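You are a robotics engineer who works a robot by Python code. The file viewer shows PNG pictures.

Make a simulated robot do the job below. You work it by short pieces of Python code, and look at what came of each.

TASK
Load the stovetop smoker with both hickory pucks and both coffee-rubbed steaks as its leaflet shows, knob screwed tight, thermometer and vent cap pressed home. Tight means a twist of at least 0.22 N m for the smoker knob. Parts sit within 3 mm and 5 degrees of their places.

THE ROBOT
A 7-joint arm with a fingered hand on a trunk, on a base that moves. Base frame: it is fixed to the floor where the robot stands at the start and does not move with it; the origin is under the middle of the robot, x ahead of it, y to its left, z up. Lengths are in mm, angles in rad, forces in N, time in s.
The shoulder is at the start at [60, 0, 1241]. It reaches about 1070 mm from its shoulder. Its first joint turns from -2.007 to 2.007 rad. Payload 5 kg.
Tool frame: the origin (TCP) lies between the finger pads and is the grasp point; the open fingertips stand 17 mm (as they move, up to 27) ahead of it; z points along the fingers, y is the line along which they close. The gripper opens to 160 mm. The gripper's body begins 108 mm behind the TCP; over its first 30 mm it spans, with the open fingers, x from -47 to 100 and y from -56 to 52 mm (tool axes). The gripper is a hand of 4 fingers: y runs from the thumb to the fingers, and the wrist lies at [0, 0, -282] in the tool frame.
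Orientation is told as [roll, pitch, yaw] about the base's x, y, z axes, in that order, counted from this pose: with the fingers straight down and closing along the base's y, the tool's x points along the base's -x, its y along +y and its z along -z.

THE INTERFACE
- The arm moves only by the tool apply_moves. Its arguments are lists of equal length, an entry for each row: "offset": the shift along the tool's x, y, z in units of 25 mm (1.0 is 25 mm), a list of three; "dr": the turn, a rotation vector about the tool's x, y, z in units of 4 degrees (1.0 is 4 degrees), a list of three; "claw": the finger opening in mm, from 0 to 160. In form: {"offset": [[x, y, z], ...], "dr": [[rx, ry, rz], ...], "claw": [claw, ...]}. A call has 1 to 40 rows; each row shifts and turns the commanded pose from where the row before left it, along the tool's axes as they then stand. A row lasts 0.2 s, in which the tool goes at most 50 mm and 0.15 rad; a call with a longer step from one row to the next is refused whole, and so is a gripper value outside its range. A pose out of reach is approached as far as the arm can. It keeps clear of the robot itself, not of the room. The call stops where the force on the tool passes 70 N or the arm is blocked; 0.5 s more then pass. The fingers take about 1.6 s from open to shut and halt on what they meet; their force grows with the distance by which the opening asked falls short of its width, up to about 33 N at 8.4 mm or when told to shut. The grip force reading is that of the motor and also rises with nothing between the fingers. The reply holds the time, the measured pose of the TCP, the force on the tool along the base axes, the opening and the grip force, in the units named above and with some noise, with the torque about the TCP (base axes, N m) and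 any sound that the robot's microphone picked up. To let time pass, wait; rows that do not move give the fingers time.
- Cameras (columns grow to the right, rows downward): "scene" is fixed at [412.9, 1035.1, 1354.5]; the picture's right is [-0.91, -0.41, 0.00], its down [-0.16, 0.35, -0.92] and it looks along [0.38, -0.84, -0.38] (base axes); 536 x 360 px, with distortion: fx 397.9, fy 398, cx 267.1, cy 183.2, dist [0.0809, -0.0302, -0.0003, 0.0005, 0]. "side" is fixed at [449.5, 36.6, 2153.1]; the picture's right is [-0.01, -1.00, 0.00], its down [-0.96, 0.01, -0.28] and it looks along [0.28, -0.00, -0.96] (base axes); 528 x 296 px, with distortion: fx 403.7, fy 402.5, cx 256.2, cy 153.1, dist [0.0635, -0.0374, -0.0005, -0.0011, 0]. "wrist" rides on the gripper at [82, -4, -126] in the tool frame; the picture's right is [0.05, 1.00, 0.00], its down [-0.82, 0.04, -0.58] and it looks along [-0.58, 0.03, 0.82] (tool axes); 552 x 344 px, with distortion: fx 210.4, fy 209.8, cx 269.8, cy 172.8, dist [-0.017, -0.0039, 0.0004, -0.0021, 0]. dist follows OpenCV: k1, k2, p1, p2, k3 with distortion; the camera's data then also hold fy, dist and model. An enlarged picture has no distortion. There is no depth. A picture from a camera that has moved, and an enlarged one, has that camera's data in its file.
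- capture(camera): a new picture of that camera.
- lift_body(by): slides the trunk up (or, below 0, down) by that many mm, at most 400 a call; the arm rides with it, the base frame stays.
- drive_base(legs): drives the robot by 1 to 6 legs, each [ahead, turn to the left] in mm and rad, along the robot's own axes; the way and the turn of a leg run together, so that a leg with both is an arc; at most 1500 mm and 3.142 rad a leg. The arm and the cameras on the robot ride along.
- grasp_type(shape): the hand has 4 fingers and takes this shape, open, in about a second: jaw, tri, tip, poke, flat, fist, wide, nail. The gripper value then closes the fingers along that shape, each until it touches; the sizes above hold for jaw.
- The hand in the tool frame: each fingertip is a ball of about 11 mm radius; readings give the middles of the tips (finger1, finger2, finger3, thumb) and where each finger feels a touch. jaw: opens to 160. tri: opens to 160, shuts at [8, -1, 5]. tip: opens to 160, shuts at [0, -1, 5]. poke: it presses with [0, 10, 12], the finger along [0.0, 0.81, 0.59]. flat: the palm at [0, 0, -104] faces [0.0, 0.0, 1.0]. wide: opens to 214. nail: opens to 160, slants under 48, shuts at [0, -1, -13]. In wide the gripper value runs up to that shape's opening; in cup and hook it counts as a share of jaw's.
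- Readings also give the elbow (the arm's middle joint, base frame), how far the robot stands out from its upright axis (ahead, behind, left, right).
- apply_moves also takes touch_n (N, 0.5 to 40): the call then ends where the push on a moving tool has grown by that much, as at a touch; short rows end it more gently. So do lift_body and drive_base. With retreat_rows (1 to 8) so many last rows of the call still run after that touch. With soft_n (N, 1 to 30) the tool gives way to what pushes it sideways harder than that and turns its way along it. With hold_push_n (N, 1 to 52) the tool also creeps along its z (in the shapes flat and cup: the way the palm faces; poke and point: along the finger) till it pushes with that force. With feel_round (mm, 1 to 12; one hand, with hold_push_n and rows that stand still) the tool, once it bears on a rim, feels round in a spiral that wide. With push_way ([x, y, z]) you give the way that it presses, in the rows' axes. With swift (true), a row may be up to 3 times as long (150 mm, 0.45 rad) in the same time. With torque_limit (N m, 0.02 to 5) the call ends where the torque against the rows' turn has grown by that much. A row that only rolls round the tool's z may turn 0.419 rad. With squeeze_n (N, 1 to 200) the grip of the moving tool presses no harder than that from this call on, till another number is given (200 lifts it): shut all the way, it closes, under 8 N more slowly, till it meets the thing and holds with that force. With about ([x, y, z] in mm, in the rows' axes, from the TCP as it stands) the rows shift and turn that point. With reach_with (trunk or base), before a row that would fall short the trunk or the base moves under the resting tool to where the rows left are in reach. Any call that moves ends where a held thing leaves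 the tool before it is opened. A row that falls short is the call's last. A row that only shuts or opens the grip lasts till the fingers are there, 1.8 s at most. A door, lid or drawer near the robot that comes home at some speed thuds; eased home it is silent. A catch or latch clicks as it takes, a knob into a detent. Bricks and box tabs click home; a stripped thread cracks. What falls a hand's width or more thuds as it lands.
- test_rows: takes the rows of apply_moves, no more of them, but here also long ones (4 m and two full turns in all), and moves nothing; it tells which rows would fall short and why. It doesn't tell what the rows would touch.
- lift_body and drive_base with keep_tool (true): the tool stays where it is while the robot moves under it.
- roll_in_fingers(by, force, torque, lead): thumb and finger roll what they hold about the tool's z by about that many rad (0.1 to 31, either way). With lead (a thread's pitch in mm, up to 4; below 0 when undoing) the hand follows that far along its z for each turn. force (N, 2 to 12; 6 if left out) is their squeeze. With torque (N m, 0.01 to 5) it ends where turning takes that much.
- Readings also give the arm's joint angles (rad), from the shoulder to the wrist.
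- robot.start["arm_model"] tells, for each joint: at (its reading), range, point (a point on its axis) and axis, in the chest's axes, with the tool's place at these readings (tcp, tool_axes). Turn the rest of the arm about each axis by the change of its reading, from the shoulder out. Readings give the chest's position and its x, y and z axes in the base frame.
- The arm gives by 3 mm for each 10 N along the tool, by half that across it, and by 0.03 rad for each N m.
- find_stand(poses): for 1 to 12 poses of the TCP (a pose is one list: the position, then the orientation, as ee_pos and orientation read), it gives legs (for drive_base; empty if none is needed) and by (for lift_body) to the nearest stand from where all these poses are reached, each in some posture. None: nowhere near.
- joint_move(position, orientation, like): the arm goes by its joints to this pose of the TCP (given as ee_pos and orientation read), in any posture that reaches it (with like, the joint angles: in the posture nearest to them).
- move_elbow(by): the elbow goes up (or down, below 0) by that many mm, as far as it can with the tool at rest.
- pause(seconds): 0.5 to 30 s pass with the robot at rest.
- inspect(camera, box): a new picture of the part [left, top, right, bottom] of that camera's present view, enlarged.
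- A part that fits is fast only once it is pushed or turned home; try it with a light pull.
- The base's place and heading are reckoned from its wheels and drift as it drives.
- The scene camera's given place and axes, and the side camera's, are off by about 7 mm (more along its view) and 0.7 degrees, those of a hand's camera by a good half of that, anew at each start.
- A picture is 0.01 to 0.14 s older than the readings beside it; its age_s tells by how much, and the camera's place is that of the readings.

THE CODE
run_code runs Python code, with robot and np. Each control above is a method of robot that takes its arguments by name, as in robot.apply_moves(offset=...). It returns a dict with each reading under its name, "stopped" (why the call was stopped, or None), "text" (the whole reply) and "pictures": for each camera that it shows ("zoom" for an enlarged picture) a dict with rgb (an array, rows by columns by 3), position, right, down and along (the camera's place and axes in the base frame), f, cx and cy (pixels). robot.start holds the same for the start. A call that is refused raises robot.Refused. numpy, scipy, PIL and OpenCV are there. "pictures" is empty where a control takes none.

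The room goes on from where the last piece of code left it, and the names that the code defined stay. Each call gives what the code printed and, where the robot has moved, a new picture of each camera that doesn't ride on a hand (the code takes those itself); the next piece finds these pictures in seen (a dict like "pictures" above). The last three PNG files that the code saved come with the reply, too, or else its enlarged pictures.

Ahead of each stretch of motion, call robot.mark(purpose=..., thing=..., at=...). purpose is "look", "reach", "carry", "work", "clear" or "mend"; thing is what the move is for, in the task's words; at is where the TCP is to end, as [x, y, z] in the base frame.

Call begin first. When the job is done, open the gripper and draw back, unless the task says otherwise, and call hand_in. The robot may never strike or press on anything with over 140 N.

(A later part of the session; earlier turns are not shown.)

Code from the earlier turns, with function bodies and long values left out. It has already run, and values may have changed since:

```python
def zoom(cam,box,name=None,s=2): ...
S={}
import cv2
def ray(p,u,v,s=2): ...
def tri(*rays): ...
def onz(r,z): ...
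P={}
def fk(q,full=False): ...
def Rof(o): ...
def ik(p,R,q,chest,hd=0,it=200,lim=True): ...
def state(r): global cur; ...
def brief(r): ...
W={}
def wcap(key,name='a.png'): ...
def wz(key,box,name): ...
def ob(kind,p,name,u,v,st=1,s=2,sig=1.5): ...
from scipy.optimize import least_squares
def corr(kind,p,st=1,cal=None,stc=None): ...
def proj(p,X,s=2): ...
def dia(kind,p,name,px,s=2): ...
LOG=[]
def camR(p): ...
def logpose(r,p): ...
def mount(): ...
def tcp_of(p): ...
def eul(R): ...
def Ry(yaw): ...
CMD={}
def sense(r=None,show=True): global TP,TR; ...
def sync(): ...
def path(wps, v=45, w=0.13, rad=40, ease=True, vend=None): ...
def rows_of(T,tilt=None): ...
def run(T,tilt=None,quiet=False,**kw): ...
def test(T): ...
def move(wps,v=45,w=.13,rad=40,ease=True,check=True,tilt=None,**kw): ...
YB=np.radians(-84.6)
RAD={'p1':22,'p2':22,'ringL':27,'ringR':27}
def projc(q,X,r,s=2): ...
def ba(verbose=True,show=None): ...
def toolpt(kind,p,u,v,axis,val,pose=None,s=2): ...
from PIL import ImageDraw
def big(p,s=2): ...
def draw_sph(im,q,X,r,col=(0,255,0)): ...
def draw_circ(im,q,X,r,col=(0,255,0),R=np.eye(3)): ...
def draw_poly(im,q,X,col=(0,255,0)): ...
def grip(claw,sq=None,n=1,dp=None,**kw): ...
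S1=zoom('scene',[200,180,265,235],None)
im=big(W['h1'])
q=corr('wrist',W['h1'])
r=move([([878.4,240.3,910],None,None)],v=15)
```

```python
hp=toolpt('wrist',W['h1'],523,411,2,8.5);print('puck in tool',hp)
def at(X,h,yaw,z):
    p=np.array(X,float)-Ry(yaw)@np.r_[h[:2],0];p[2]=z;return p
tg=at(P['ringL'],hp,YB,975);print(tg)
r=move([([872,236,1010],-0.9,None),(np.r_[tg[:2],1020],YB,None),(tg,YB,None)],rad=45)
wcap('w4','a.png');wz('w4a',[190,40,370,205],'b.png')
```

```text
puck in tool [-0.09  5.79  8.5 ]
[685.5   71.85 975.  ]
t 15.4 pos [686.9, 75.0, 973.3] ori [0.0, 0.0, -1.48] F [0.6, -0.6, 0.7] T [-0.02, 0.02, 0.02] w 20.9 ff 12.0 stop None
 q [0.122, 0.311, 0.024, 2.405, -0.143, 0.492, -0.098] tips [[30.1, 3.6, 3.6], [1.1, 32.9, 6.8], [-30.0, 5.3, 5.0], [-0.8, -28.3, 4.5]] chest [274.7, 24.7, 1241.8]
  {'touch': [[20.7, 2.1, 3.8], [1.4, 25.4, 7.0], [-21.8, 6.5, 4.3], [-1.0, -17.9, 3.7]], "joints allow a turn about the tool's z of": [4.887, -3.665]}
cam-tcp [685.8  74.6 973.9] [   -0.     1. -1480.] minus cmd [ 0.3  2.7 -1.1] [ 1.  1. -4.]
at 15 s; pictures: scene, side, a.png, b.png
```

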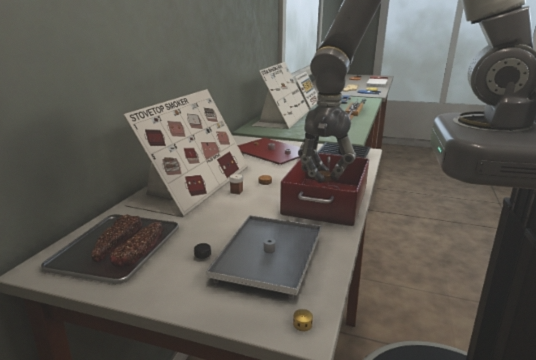

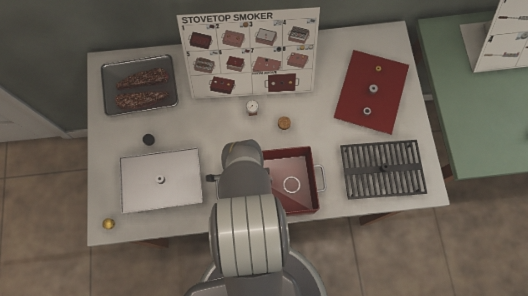

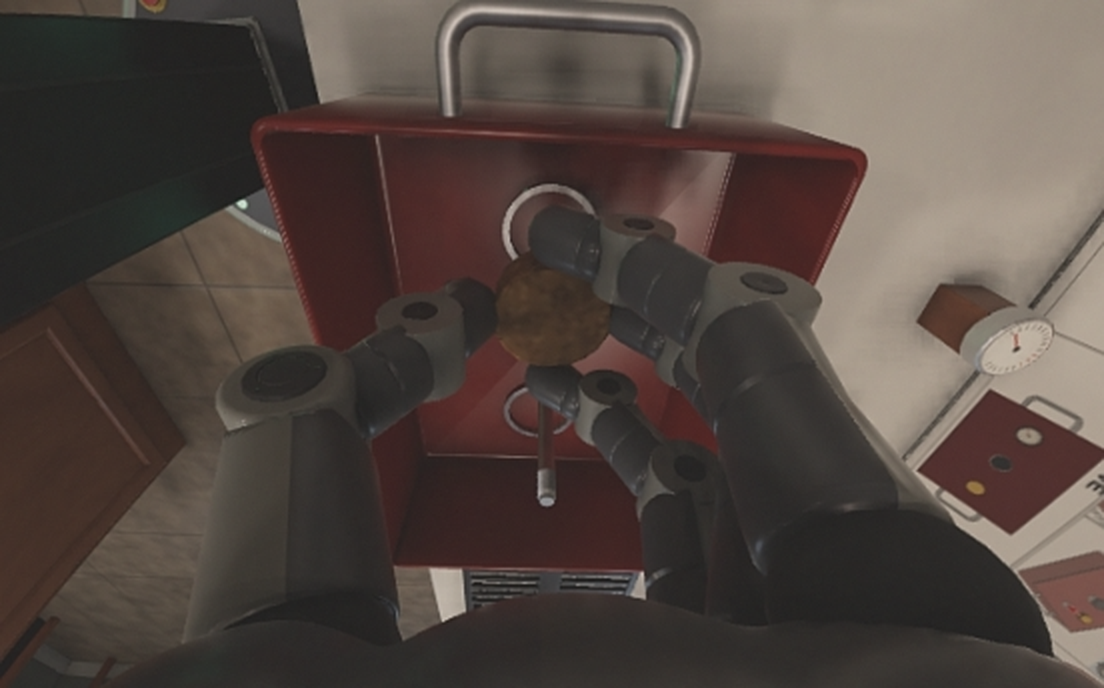

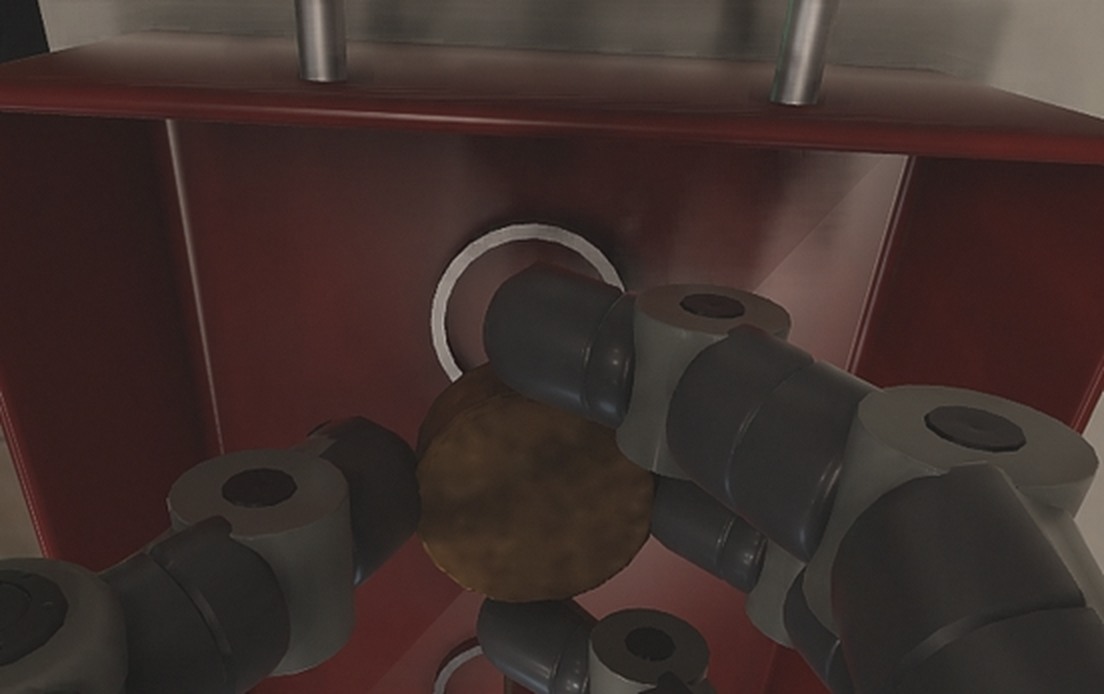

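```python
from scipy.ndimage import map_coordinates,gaussian_filter
def fitcirc(kind,p,X,r,sign=0,arcs=None,rng=2.5,st=1,name=None,free_r=False,R=np.eye(3),im=None,chan=None,minc=2.0):
    # arcs: list of (deg0,deg1) in image angle (0 right, 90 down)
    q=corr(kind,p,st);G=p['rgb'].astype(float);G=gaussian_filter(G.mean(2) if chan is None else G@np.array(chan),.7);X=np.array(X,float)
    th=np.linspace(0,2*np.pi,120,endpoint=False);U=np.c_[np.cos(th),np.sin(th),0*th]@R.T;rr=r
    for it,g in enumerate((rng,rng/2,rng/2)):
        c=proj(q,X,1);E=[];ds=np.linspace(-g,g,41)
        for u in U:
            uv=proj(q,X+np.outer(rr+ds,u),1);a=np.degrees(np.arctan2(*(uv[20]-c)[::-1]))
            if arcs and not any(((a-a0)%360)<=(a1-a0) for a0,a1 in arcs): continue
            if uv.min()<1 or uv[:,0].max()>G.shape[1]-2 or uv[:,1].max()>G.shape[0]-2: continue
            v=map_coordinates(G,[uv[:,1],uv[:,0]],order=3,prefilter=False);d=np.gradient(v)/np.linalg.norm(uv[1]-uv[0]);d=np.abs(d) if sign==0 else d*sign
            k=np.argmax(d)
            if 0<k<40 and d[k]>minc: E.append(X+(rr+ds[k])*u)
        E=np.array(E);El=(E-X)@R
        f=lambda x:np.hypot(El[:,0]-x[0],El[:,1]-x[1])-(x[2] if free_r else r)
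        s=least_squares(f,[0,0,rr],loss='cauchy',f_scale=.15);X=X+R@np.r_[s.x[:2],0]
        if free_r: rr=s.x[2]
    print('fit',X.round(2),'r',round(rr,2),'n',len(E),'mad',np.median(np.abs(s.fun)).round(2))
    if name or im:
        i2=im or big(p);draw_circ(i2,q,X,rr,R=R);D=ImageDraw.Draw(i2)
        for x,y in proj(q,E): D.ellipse([x-1.5,y-1.5,x+1.5,y+1.5],fill=(255,0,255))
        if name: i2.save(name)
    return X,rr
def obX(kind,p,name,X,st=1,sig=1.):
    u,v=projc(corr(kind,p,st),X,RAD.get(name));ob(kind,p,name,u,v,st=st,sig=sig)
A=wz('w4b',[235,85,320,190],None);im=big(A)
X,rr=fitcirc('wrist',A,P['ringL'],27,-1,arcs=[(140,335)],rng=3,free_r=True,im=im)
X2,rr2=fitcirc('wrist',A,X,23.2,1,arcs=[(140,335)],rng=1.5,free_r=True,im=im)
Xp,rp=fitcirc('wrist',A,TP+TR@hp,22,0,arcs=[(-10,70),(100,250)],rng=2,free_r=True,im=im,chan=[1,0,-1],minc=.5);im.save('a.png');print(TR.T@(Xp-TP))
wz('w4c',[235,185,320,262],'b.png');wz('w4d',[450,135,540,195],'c.png')
```

```text
fit [693.84  71.37 868.54] r 26.9 n 64 mad 0.01
fit [693.83  71.4  868.54] r 23.29 n 63 mad 0.04
fit [691.93  72.75 965.39] r 21.95 n 71 mad 0.13
[-2.38  5.94  8.5 ]
at 15 s; pictures: a.png, b.png, c.png
```

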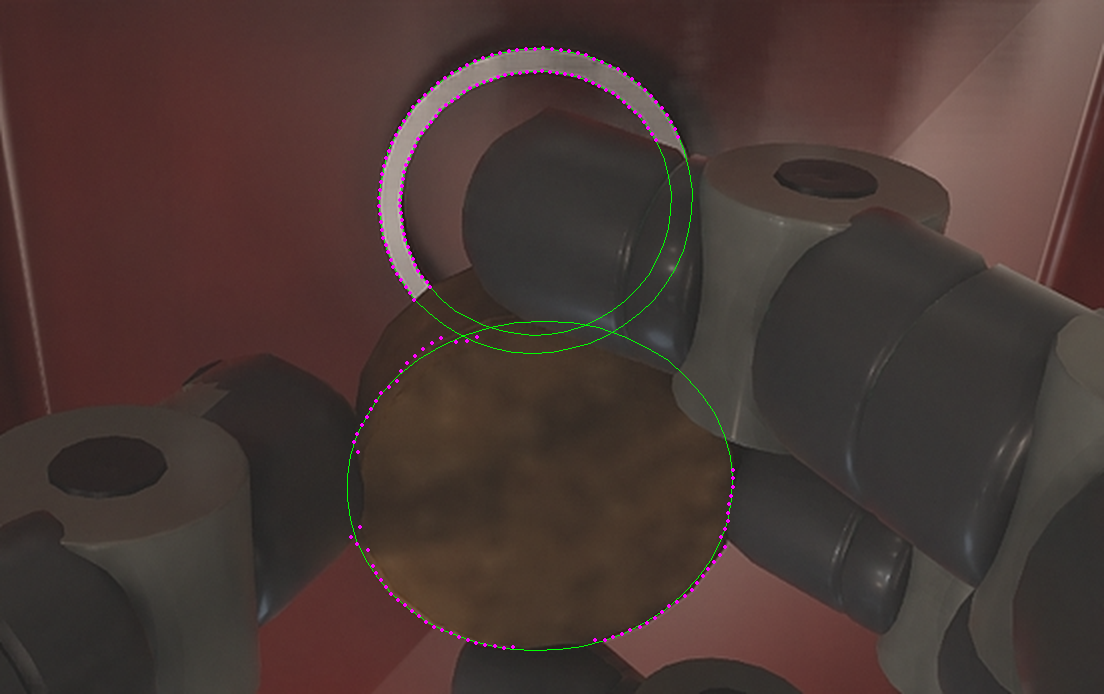

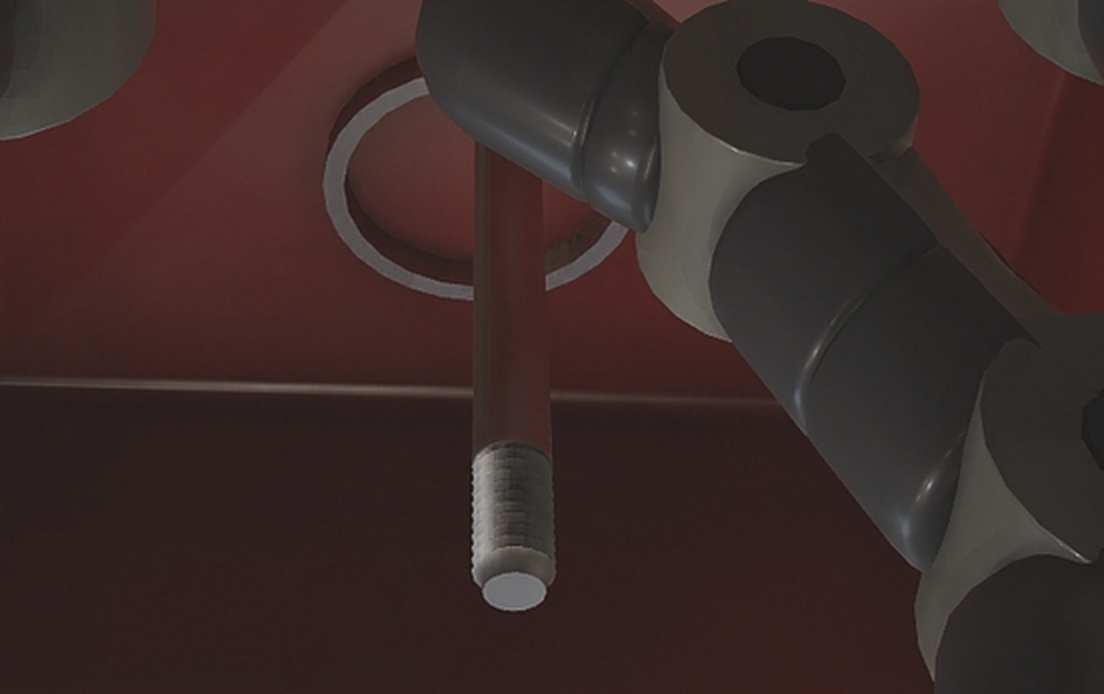

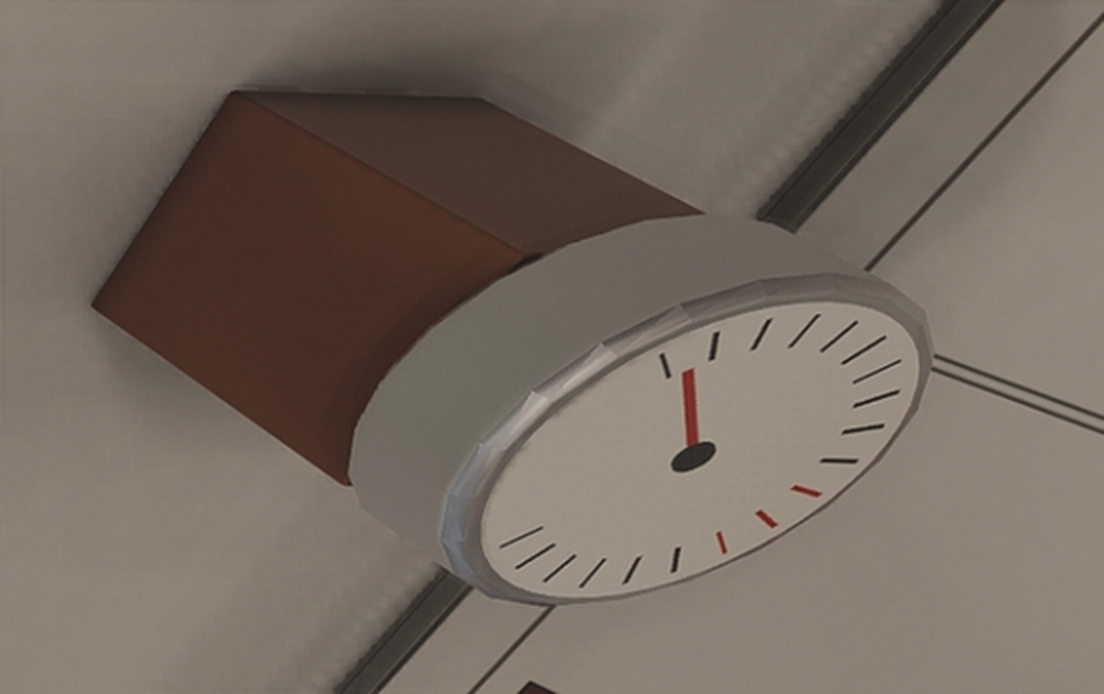

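```python
obX('wrist',A,'ringL',X);ob('wrist',W['w4c'],'rod',514,591.5);ob('wrist',W['w4d'],'thermo',693,457);ob('wrist',W['w4d'],'blockNL',233,91)
XR,_=fitcirc('wrist',W['w4c'],P['ringR'],27,-1,arcs=[(30,60),(105,200)],rng=4,free_r=False,chan=[0,0,1]);obX('wrist',W['w4c'],'ringR',XR)
ob('wrist',W['w4'],'bNL',255,125,sig=3);ob('wrist',W['w4'],'bFL',865,155,sig=3)
d=(X-Xp)[:2];print(d)
r=move([(np.r_[CMD['p'][:2]+d,899],None,None)],v=20)
A=wz('w5',[225,105,330,195],None);im=big(A)
X,rr=fitcirc('wrist',A,X,26.9,-1,arcs=[(190,250)],rng=2.5,im=im,chan=[0,0,1])
Xp,rp=fitcirc('wrist',A,TP+TR@[-2.4,5.9,8.5],22,0,arcs=[(-10,70),(100,160)],rng=1.5,im=im,chan=[1,0,-1],minc=.5)
draw_circ(im,corr('wrist',A),Xp-[0,0,16],22,col=(0,200,255));im.save('a.png');print(TR.T@(Xp-TP))
```

```text
fit [706.88 -67.67 868.49] r 27 n 44 mad 0.02
[ 1.9  -1.38]
t 17.1 pos [687.3, 71.8, 897.6] ori [0.0, 0.0, -1.479] F [-0.4, 0.6, -0.4] T [-0.01, 0.01, 0.01] w 20.9 ff 11.8 stop None
 q [0.113, 0.534, 0.012, 2.384, -0.094, 0.258, -0.03] tips [[30.1, 3.6, 3.6], [1.1, 32.9, 6.8], [-30.0, 5.3, 5.0], [-0.8, -28.3, 4.5]] chest [274.5, 24.7, 1241.7]
  {'touch': [[20.7, 2.0, 3.9], [0.5, 24.9, 7.0], [-21.8, 6.0, 4.1], [-0.9, -17.8, 4.6]], "joints allow a turn about the tool's z of": [4.538, -3.84]}
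cam-tcp [687.7  72.  896.7] [    1.    -0. -1480.] minus cmd [ 0.3  1.5 -2.3] [ 0. -1. -3.]
fit [693.32  70.23 868.54] r 26.9 n 20 mad 0.06
fit [693.78  70.49 888.22] r 22 n 48 mad 0.15
[-2.06  5.94  8.5 ]
at 17 s; pictures: scene, side, a.png
```

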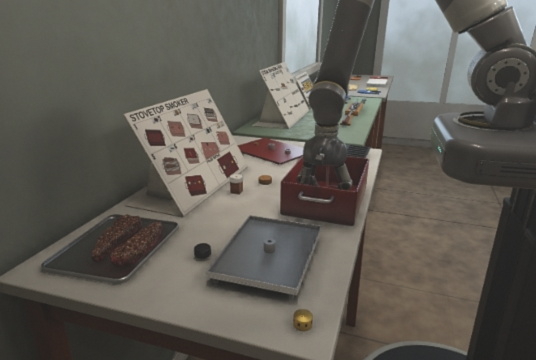

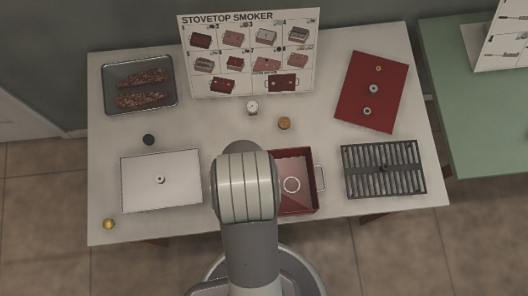

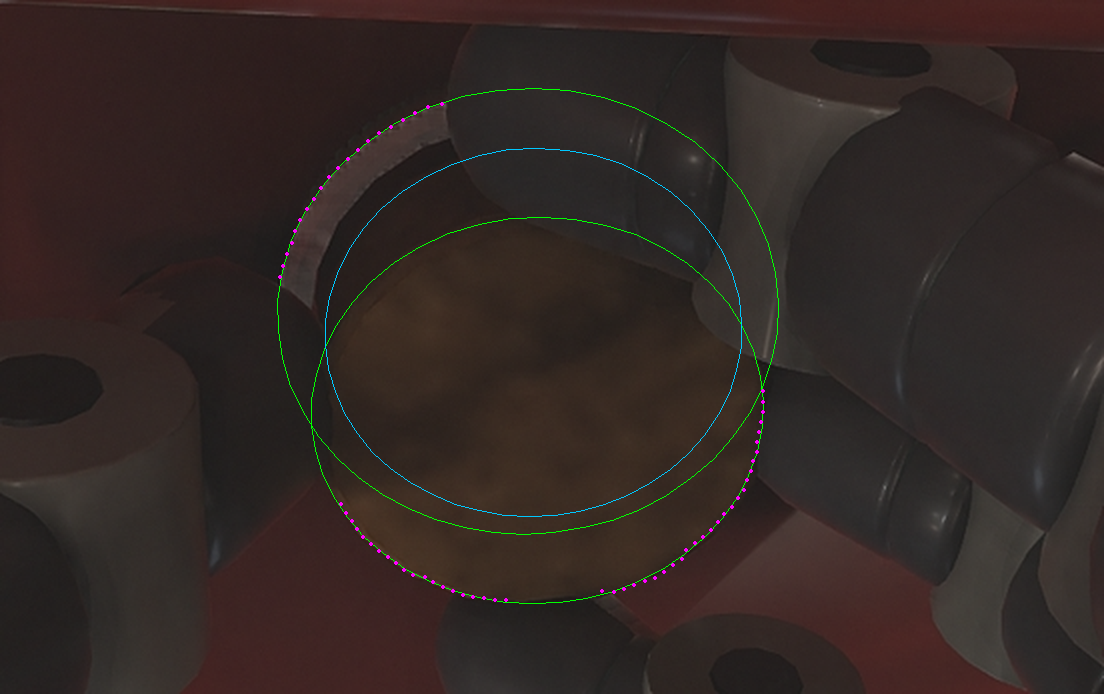

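```python
r=move([(CMD['p']+[-.4,-.2,-13],None,None)],v=2,ease=False,touch_n=3)
A=wz('w5',[225,105,330,195],None)
def bright(p,name,g=2.):
    q=dict(p);q['rgb']=np.clip(255*(p['rgb']/255.*g)**.9,0,255).astype(np.uint8);im=big(q);im.save(name);return im
bright(A,'a.png');print(r['text'][:600])
```

```text
t 19.0 pos [688.9, 72.3, 888.5] ori [0.002, 0.0, -1.479] F [-1.0, -0.1, 0.2] T [-0.01, 0.02, -0.03] w 21.4 ff 12.5 stop stopped in row 7: the force on the tool changed by as much as was asked; the commanded pose now lies on the row's line, as far along as the tool got
 q [0.112, 0.559, 0.01, 2.382, -0.087, 0.232, -0.023] tips [[30.7, 2.5, 3.7], [0.1, 33.2, 6.4], [-29.9, 6.2, 5.6], [-0.8, -28.3, 4.5]] chest [274.7, 24.7, 1241.7]
  {'touch': [[21.2, 2.1, 3.8], [0.8, 25.8, 5.0], [-24.6, 4.5, 8.6], [-0.9, -17.4, 4.1]], "joints allow a turn about the tool's z of": [4.363, -3.84], 'stopped in row 7': "the force on the tool changed by as much as was asked; the commanded pose now lies on the row's line, as far along as the tool got"}
cam-tcp [687.6  73.2 890.1] [    2.     1. -1480.] minus cmd [0.6 2.9 4.1] [ 1. -2. -3.]
STOPPED: stopped in row 7: the force on the tool changed by as much as was asked; the commanded pose now lies on the row's line, as far along as the tool got
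time: 19.0
ee_pos: [688.9, 72.3, 888.5]
orientation: [0.002, 0.0, -1.479]
ft_force: [-1.0, -0.1, 0.2]
torque: [-0.01, 0.02, -0.03]
grip_width: 21.4
finger_force: 12.5
shape: jaw
fingertips: [[30.7, 2.5, 3.7], [0.1, 33.2, 6.4], [-29.9, 6.2, 5.6], [-0.8, -28.3, 4.5]]
touch: [[21.2, 2.1, 3.8], [0.8, 25.8, 5.0], [-24.6, 4.5, 8.6], [-0.9, -17.4, 4.1]]
joint angles: [0.112, 0.559, 0.01, 2.382, -0.087, 0.232, -0.023]
elbow: [573.3, 60.2, 1547.0]
joints allow a turn about the tool's z of: [4.363, -3.84]
trunk travel left (down, up): [-850.0, 140.0]
robot x, y, heading: [277.0, 24.3, 0.203]
stands out:
at 19 s; pictures: scene, side, a.png
```

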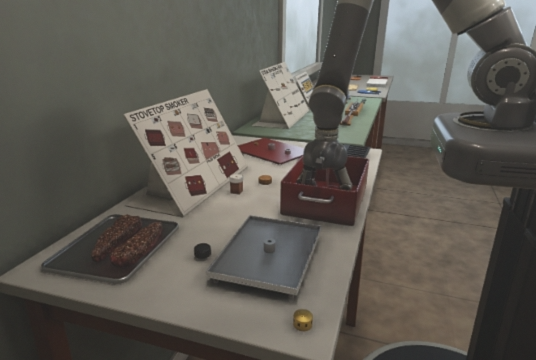

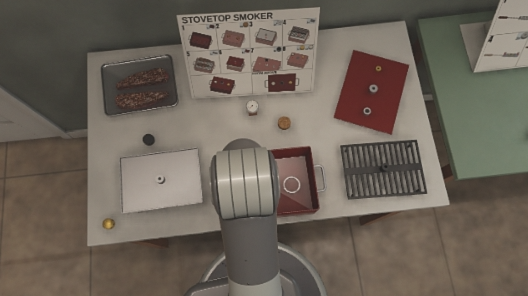

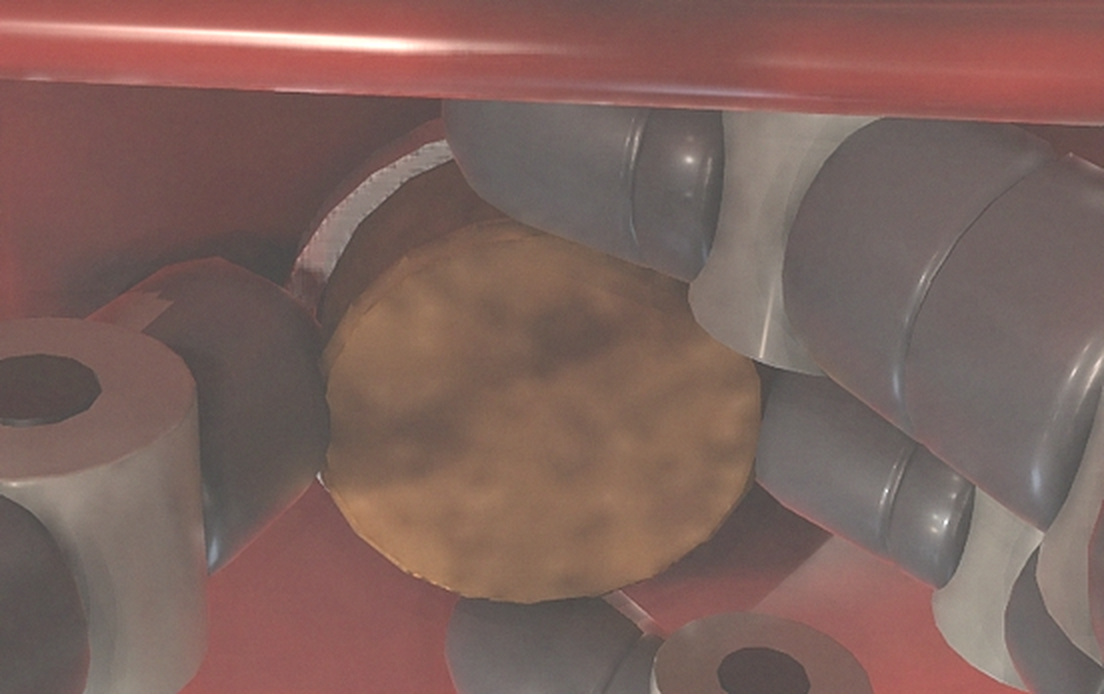

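```python
robot.mark(purpose='clear',thing='hickory puck',at=[688,73,985])
r=grip(56,quiet=True);print(r['grip_width'],r['ft_force'])
r=move([(CMD['p']+[0,0,95],None,60)],v=35)
A=wz('w6',[235,80,320,150],None);bright(A,'a.png',1.4)
im=big(A)
X,rr=fitcirc('wrist',A,X,26.9,-1,arcs=[(150,390)],rng=3,im=im,chan=[0,0,1])
Xp,rp=fitcirc('wrist',A,np.r_[X[:2],878.5],22,0,arcs=[(20,160)],rng=2,im=im,chan=[0,1,-1],minc=.5);im.save('b.png')
wcap('w6f','c.png')
```

```text
24.5 [-0.1, -0.4, 1.0]
t 21.2 pos [687.8, 72.0, 984.8] ori [-0.002, -0.003, -1.477] F [0.0, 0.0, 0.6] T [-0.03, -0.01, -0.05] w 59.9 ff 0.0 stop None
 q [0.119, 0.286, 0.019, 2.396, -0.155, 0.536, -0.112] tips [[29.7, 40.3, 5.6], [0.1, 40.0, 6.5], [-29.9, 40.7, 6.0], [-0.6, -41.4, 3.7]] chest [274.6, 24.7, 1241.7]
  {"joints allow a turn about the tool's z of": [5.061, -3.665]}
cam-tcp [689.   70.9 984.7] [   -1.    -4. -1480.] minus cmd [ 1.4 -2.3 -0.4] [-4.  1.  0.]
fit [694.04  68.65 868.54] r 26.9 n 59 mad 0.07
fit [694.7   67.17 878.5 ] r 22 n 28 mad 0.33
at 21 s; pictures: scene, side, a.png, b.png, c.png
```

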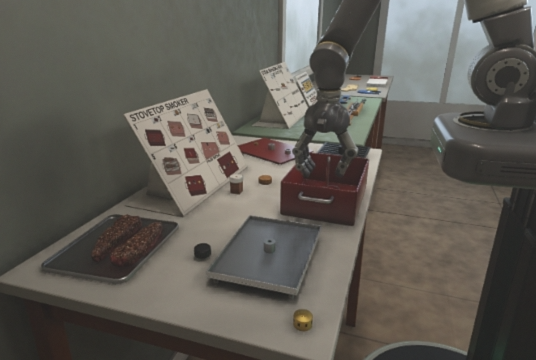

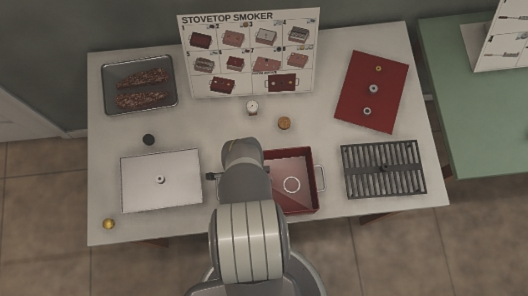

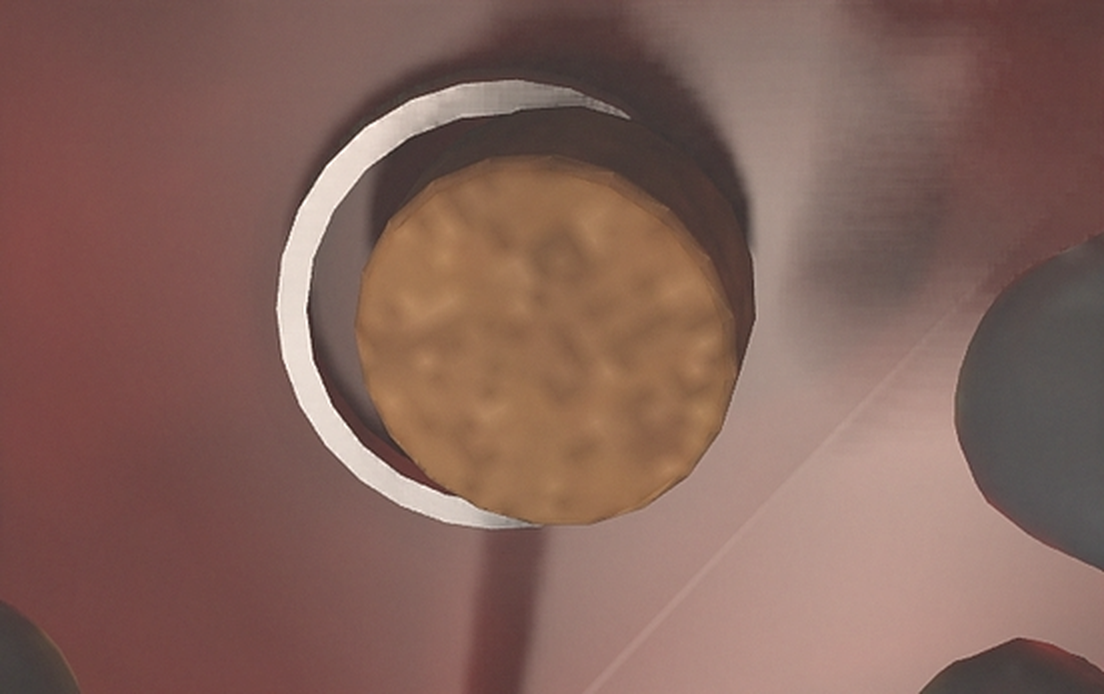

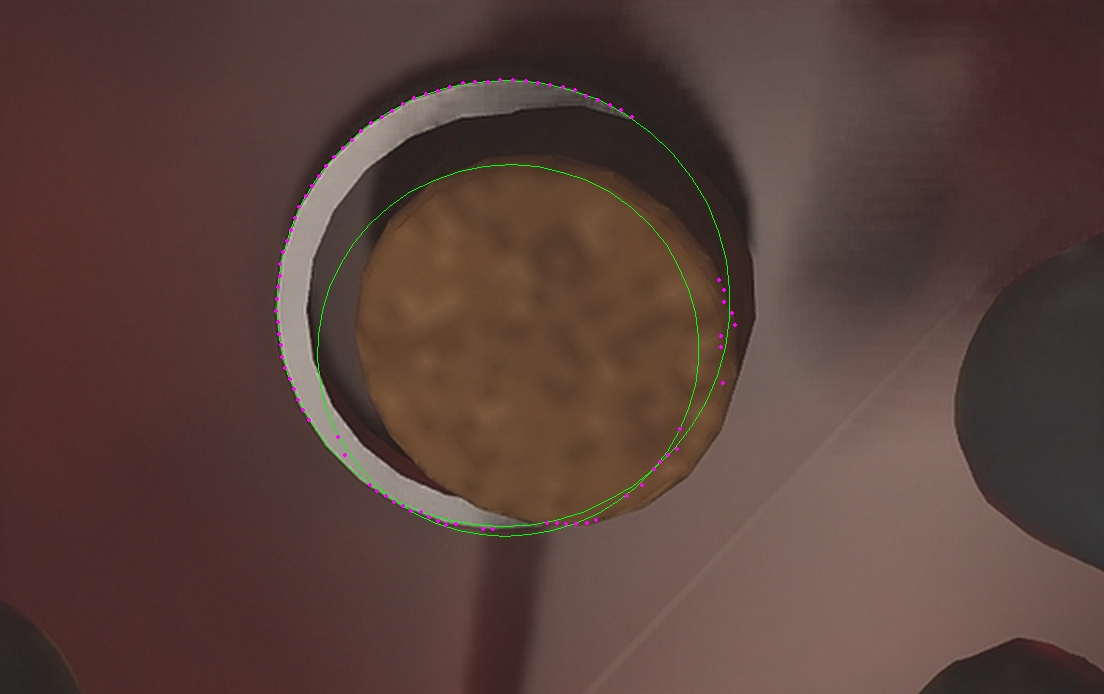

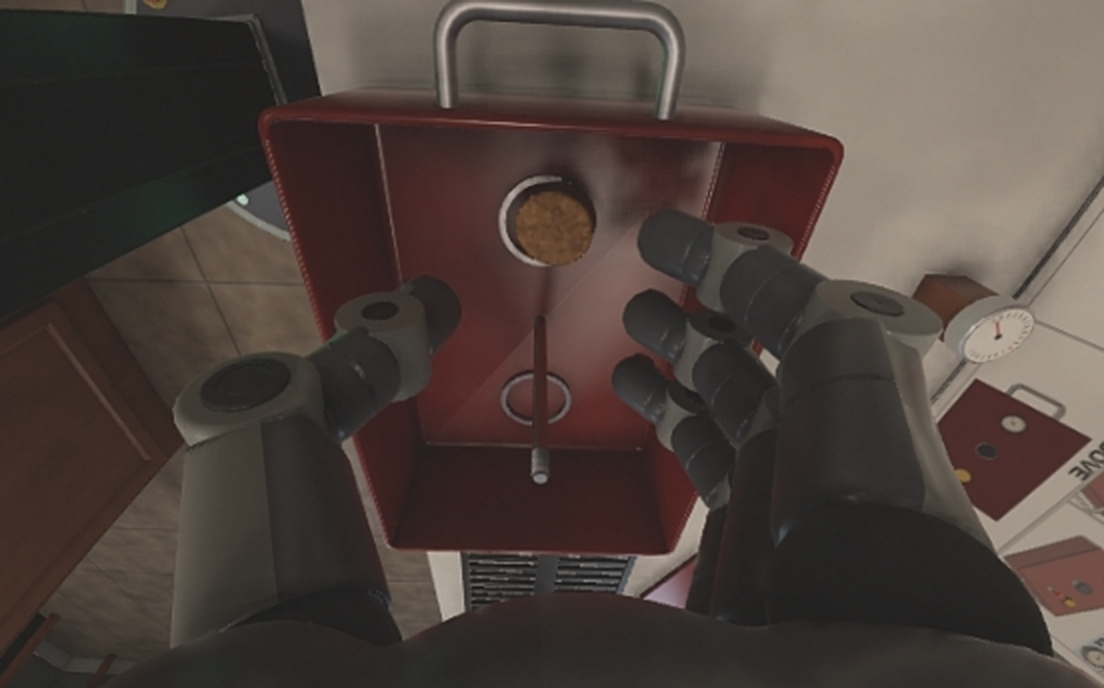

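```python
Sb=zoom('scene',[265,135,385,230],None)
a=cv2.cvtColor(S['base']['rgb'],cv2.COLOR_RGB2GRAY).astype(np.float32)[190:350,90:420];b=cv2.cvtColor(Sb['rgb'],cv2.COLOR_RGB2GRAY).astype(np.float32)[190:350,90:420]
print('smoker shift px',cv2.phaseCorrelate(a,b,cv2.createHanningWindow(a.shape[::-1],cv2.CV_32F)))
q=corr('wrist',A)
top=onz(ray(q,546,341),881.5);print('puck top',top,'ring',X,'off',top-X)
print('bottom edge pts',[onz(ray(q,u,v),869.5).round(1)-X for u,v in((755,315),(745,240),(700,165),(630,118))])
RINGL=X.copy()
B=wz('w6b',[235,170,320,250],None);XR6,_=fitcirc('wrist',B,XR,26.9,-1,rng=4,chan=[0,0,1],name='a.png')
```

```text
smoker shift px ((0.037859855276622056, -0.061496077642104297), 0.8367550398243798)
puck top [698.42  71.09 881.5 ] ring [694.04  68.65 868.54] off [ 4.38  2.43 12.96]
bottom edge pts [array([29.46,  4.75,  0.96]), array([26.36, 13.25,  0.96]), array([19.56, 20.85,  0.96]), array([10.76, 24.75,  0.96])]
fit [706.86 -71.26 868.49] r 26.9 n 104 mad 0.1
at 21 s; pictures: a.png
```

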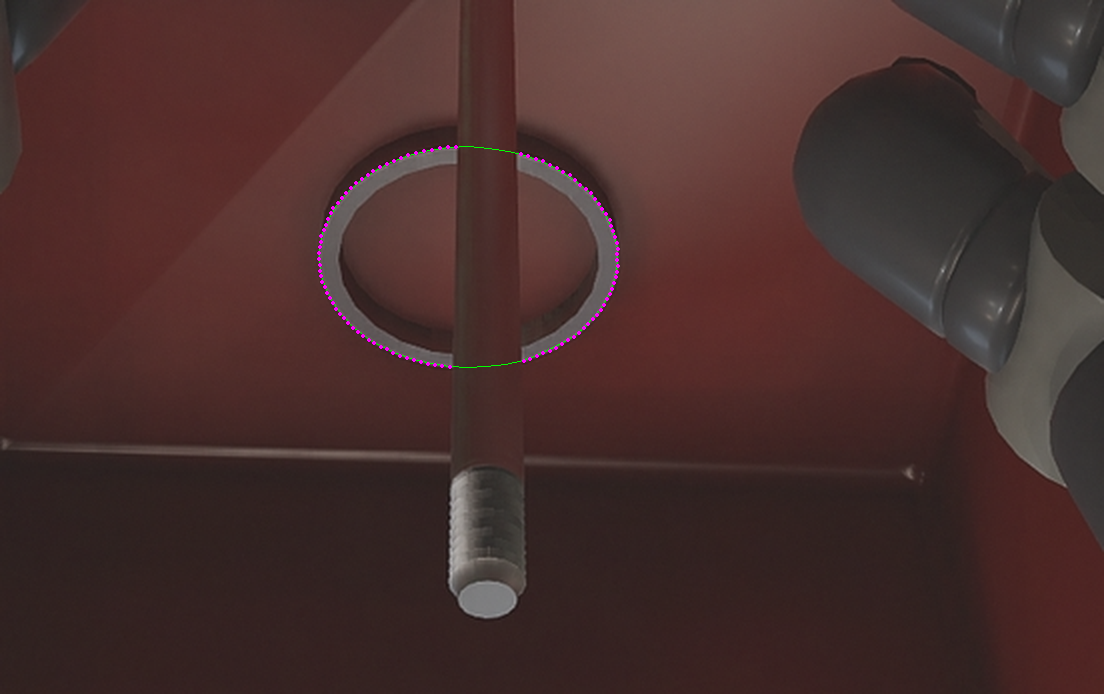

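```python
def grip(claw,sq=None,n=1,quiet=False,**kw):
    if sq is not None: kw['squeeze_n']=sq
    r=state(robot.apply_moves(offset=[[0,0,0]]*n,dr=[[0,0,0]]*n,claw=[claw]*n,**kw));CMD['claw']=claw
    if not quiet: brief(r)
    sense(r,show=not quiet);return r
robot.mark(purpose='mend',thing='hickory puck',at=[691,70,892])
y1=YB+np.radians(10);tg=at([693.8,69.5,0],[-1,2.8],y1,892.5)
r=move([(np.r_[tg[:2],950],y1,68),(np.r_[tg[:2],900],y1,68)],v=30,rad=10)
r=move([(tg,None,None)],v=4,ease=False,touch_n=3)
A=wz('t',[215,100,340,195],None);bright(A,'a.png',1.8)
```

```text
t 22.7 pos [690.4, 69.2, 900.1] ori [-0.006, -0.004, -1.304] F [0.2, 0.3, -0.2] T [-0.02, -0.03, 0.02] w 67.5 ff 0.2 stop None
 q [0.138, 0.534, 0.03, 2.374, -0.15, 0.276, -0.168] tips [[30.3, 44.2, 5.9], [0.0, 43.9, 5.4], [-29.7, 44.4, 5.7], [0.6, -46.5, 3.4]] chest [274.7, 24.8, 1241.7]
  {"joints allow a turn about the tool's z of": [4.712, -3.665]}
cam-tcp [691.6  69.8 899.3] [   -5.    -2. -1304.] minus cmd [ 0.8  0.1 -0.7] [-3.  4. -2.]
t 23.5 pos [690.3, 69.0, 892.1] ori [-0.006, -0.004, -1.306] F [-0.7, -0.6, 0.5] T [-0.01, -0.02, 0.02] w 67.5 ff 0.0 stop None
 q [0.134, 0.555, 0.026, 2.372, -0.145, 0.253, -0.161] tips [[30.3, 44.2, 5.9], [0.0, 43.9, 5.4], [-29.7, 44.4, 5.7], [0.6, -46.5, 3.4]] chest [274.7, 24.7, 1241.7]
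  {"joints allow a turn about the tool's z of": [4.712, -3.665]}
cam-tcp [690.3  68.9 891.7] [   -5.    -3. -1308.] minus cmd [-0.6 -0.8 -0.8] [-4.  4. -6.]
at 24 s; pictures: scene, side, a.png
```

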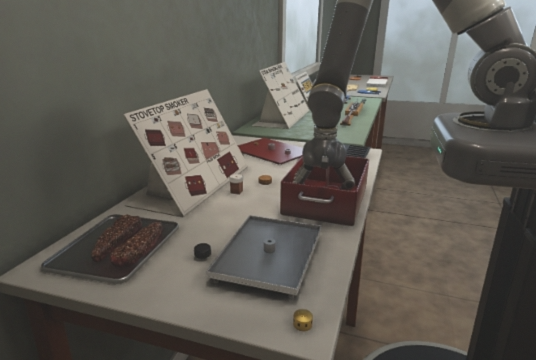

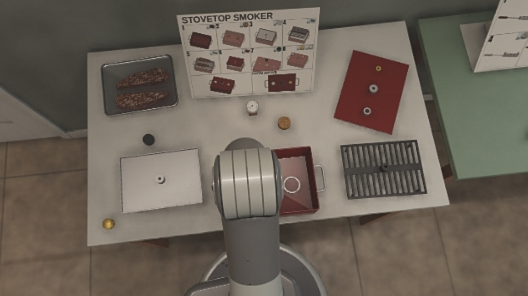

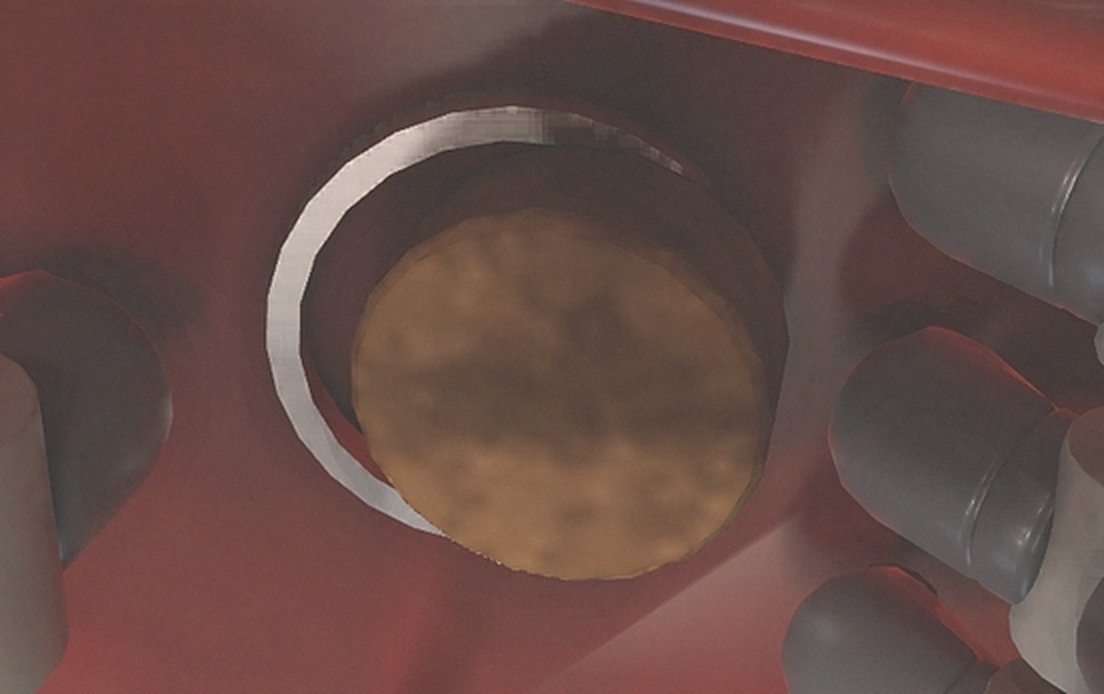

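```python
r=grip(45,4)
A=wz('t',[215,100,340,195],None);bright(A,'a.png',1.8);print([l for l in r['text'].split('\n') if 'sound' in l or 'heard' in l])
```

```text
t 25.0 pos [690.3, 68.9, 892.2] ori [-0.006, -0.004, -1.306] F [-1.8, -0.9, -0.5] T [0.0, -0.04, 0.01] w 44.0 ff 0.1 stop None
 q [0.134, 0.555, 0.026, 2.372, -0.145, 0.253, -0.161] tips [[29.9, 34.1, 6.4], [0.4, 32.5, 7.1], [-30.7, 33.4, 6.9], [0.2, -33.9, 4.0]] chest [274.7, 24.7, 1241.7]
  {'mean force': [0.05, 0.23, -0.19], "joints allow a turn about the tool's z of": [4.712, -3.665]}
cam-tcp [690.2  68.9 891.8] [   -5.    -3. -1307.] minus cmd [-0.6 -0.8 -0.7] [-4.  4. -5.]
[]
at 25 s; pictures: scene, side, a.png
```

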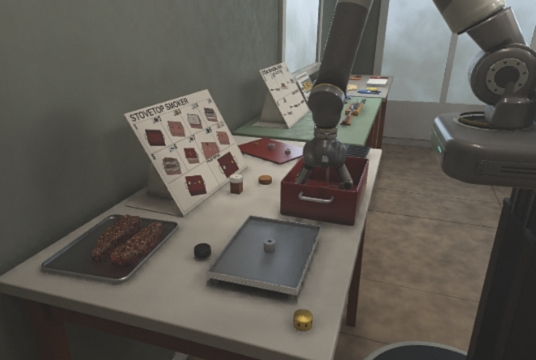

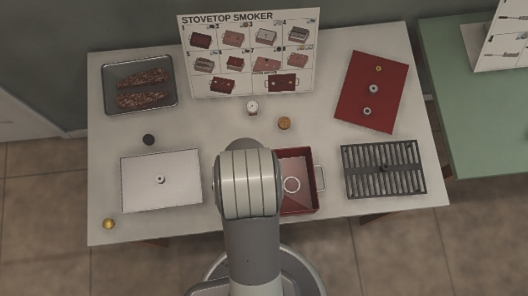

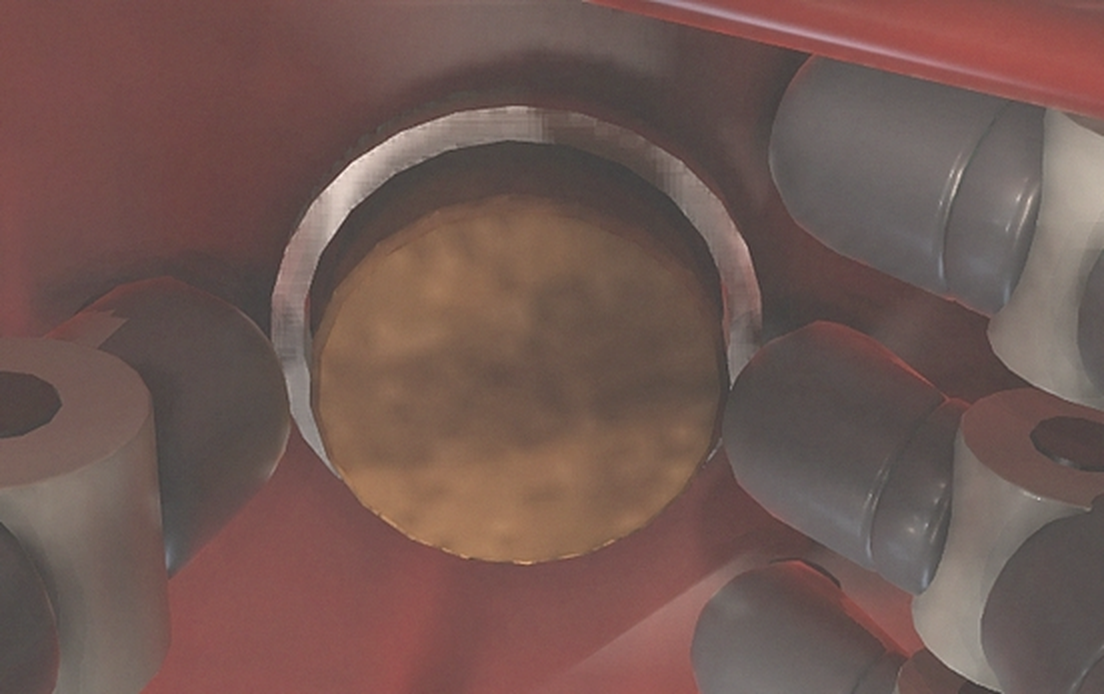

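```python
robot.mark(purpose='clear',thing='hickory puck',at=[690,69,1030])
r=grip(58,quiet=True);print(r['grip_width'])
robot.mark(purpose='reach',thing='hickory puck',at=[916,-50,878])
y2=YB+np.radians(12);tg=at([920,-50,0],[-1.5,2.8],y2,940)
r=move([(CMD['p']+[0,0,150],None,60),(np.r_[tg[:2],1030],y2,62),(tg,y2,62)],rad=45)
A=wz('w7',[225,75,330,165],None)
X2,rr=fitcirc('wrist',A,P['p2']+[2,-2,0],22,0,arcs=[(0,180)],rng=4,chan=[1,0,-1],name='a.png',free_r=True);print(TR.T@(X2-TP))
wcap('w7f','b.png');zoom('side',[215,150,330,225],'c.png')
```

```text
57.5
t 28.9 pos [917.2, -47.9, 937.6] ori [-0.003, 0.0, -1.262] F [-0.6, 0.0, -0.1] T [0.03, -0.02, 0.04] w 61.1 ff 0.1 stop None
 q [0.363, 0.784, 0.023, 1.634, -0.25, 0.846, -0.656] tips [[30.5, 41.4, 6.0], [-0.1, 41.1, 7.0], [-29.7, 41.4, 6.0], [-0.5, -42.5, 4.7]] chest [274.6, 24.6, 1241.7]
  {"joints allow a turn about the tool's z of": [5.061, -2.793]}
cam-tcp [917.5 -47.9 936.9] [   -3.    -1. -1262.] minus cmd [ 0.6  1.5 -3.1] [-2.  3.  5.]
fit [921.   -47.84 872.72] r 21.87 n 60 mad 0.1
[-0.96  3.6  64.18]
at 29 s; pictures: scene, side, a.png, b.png, c.png
```

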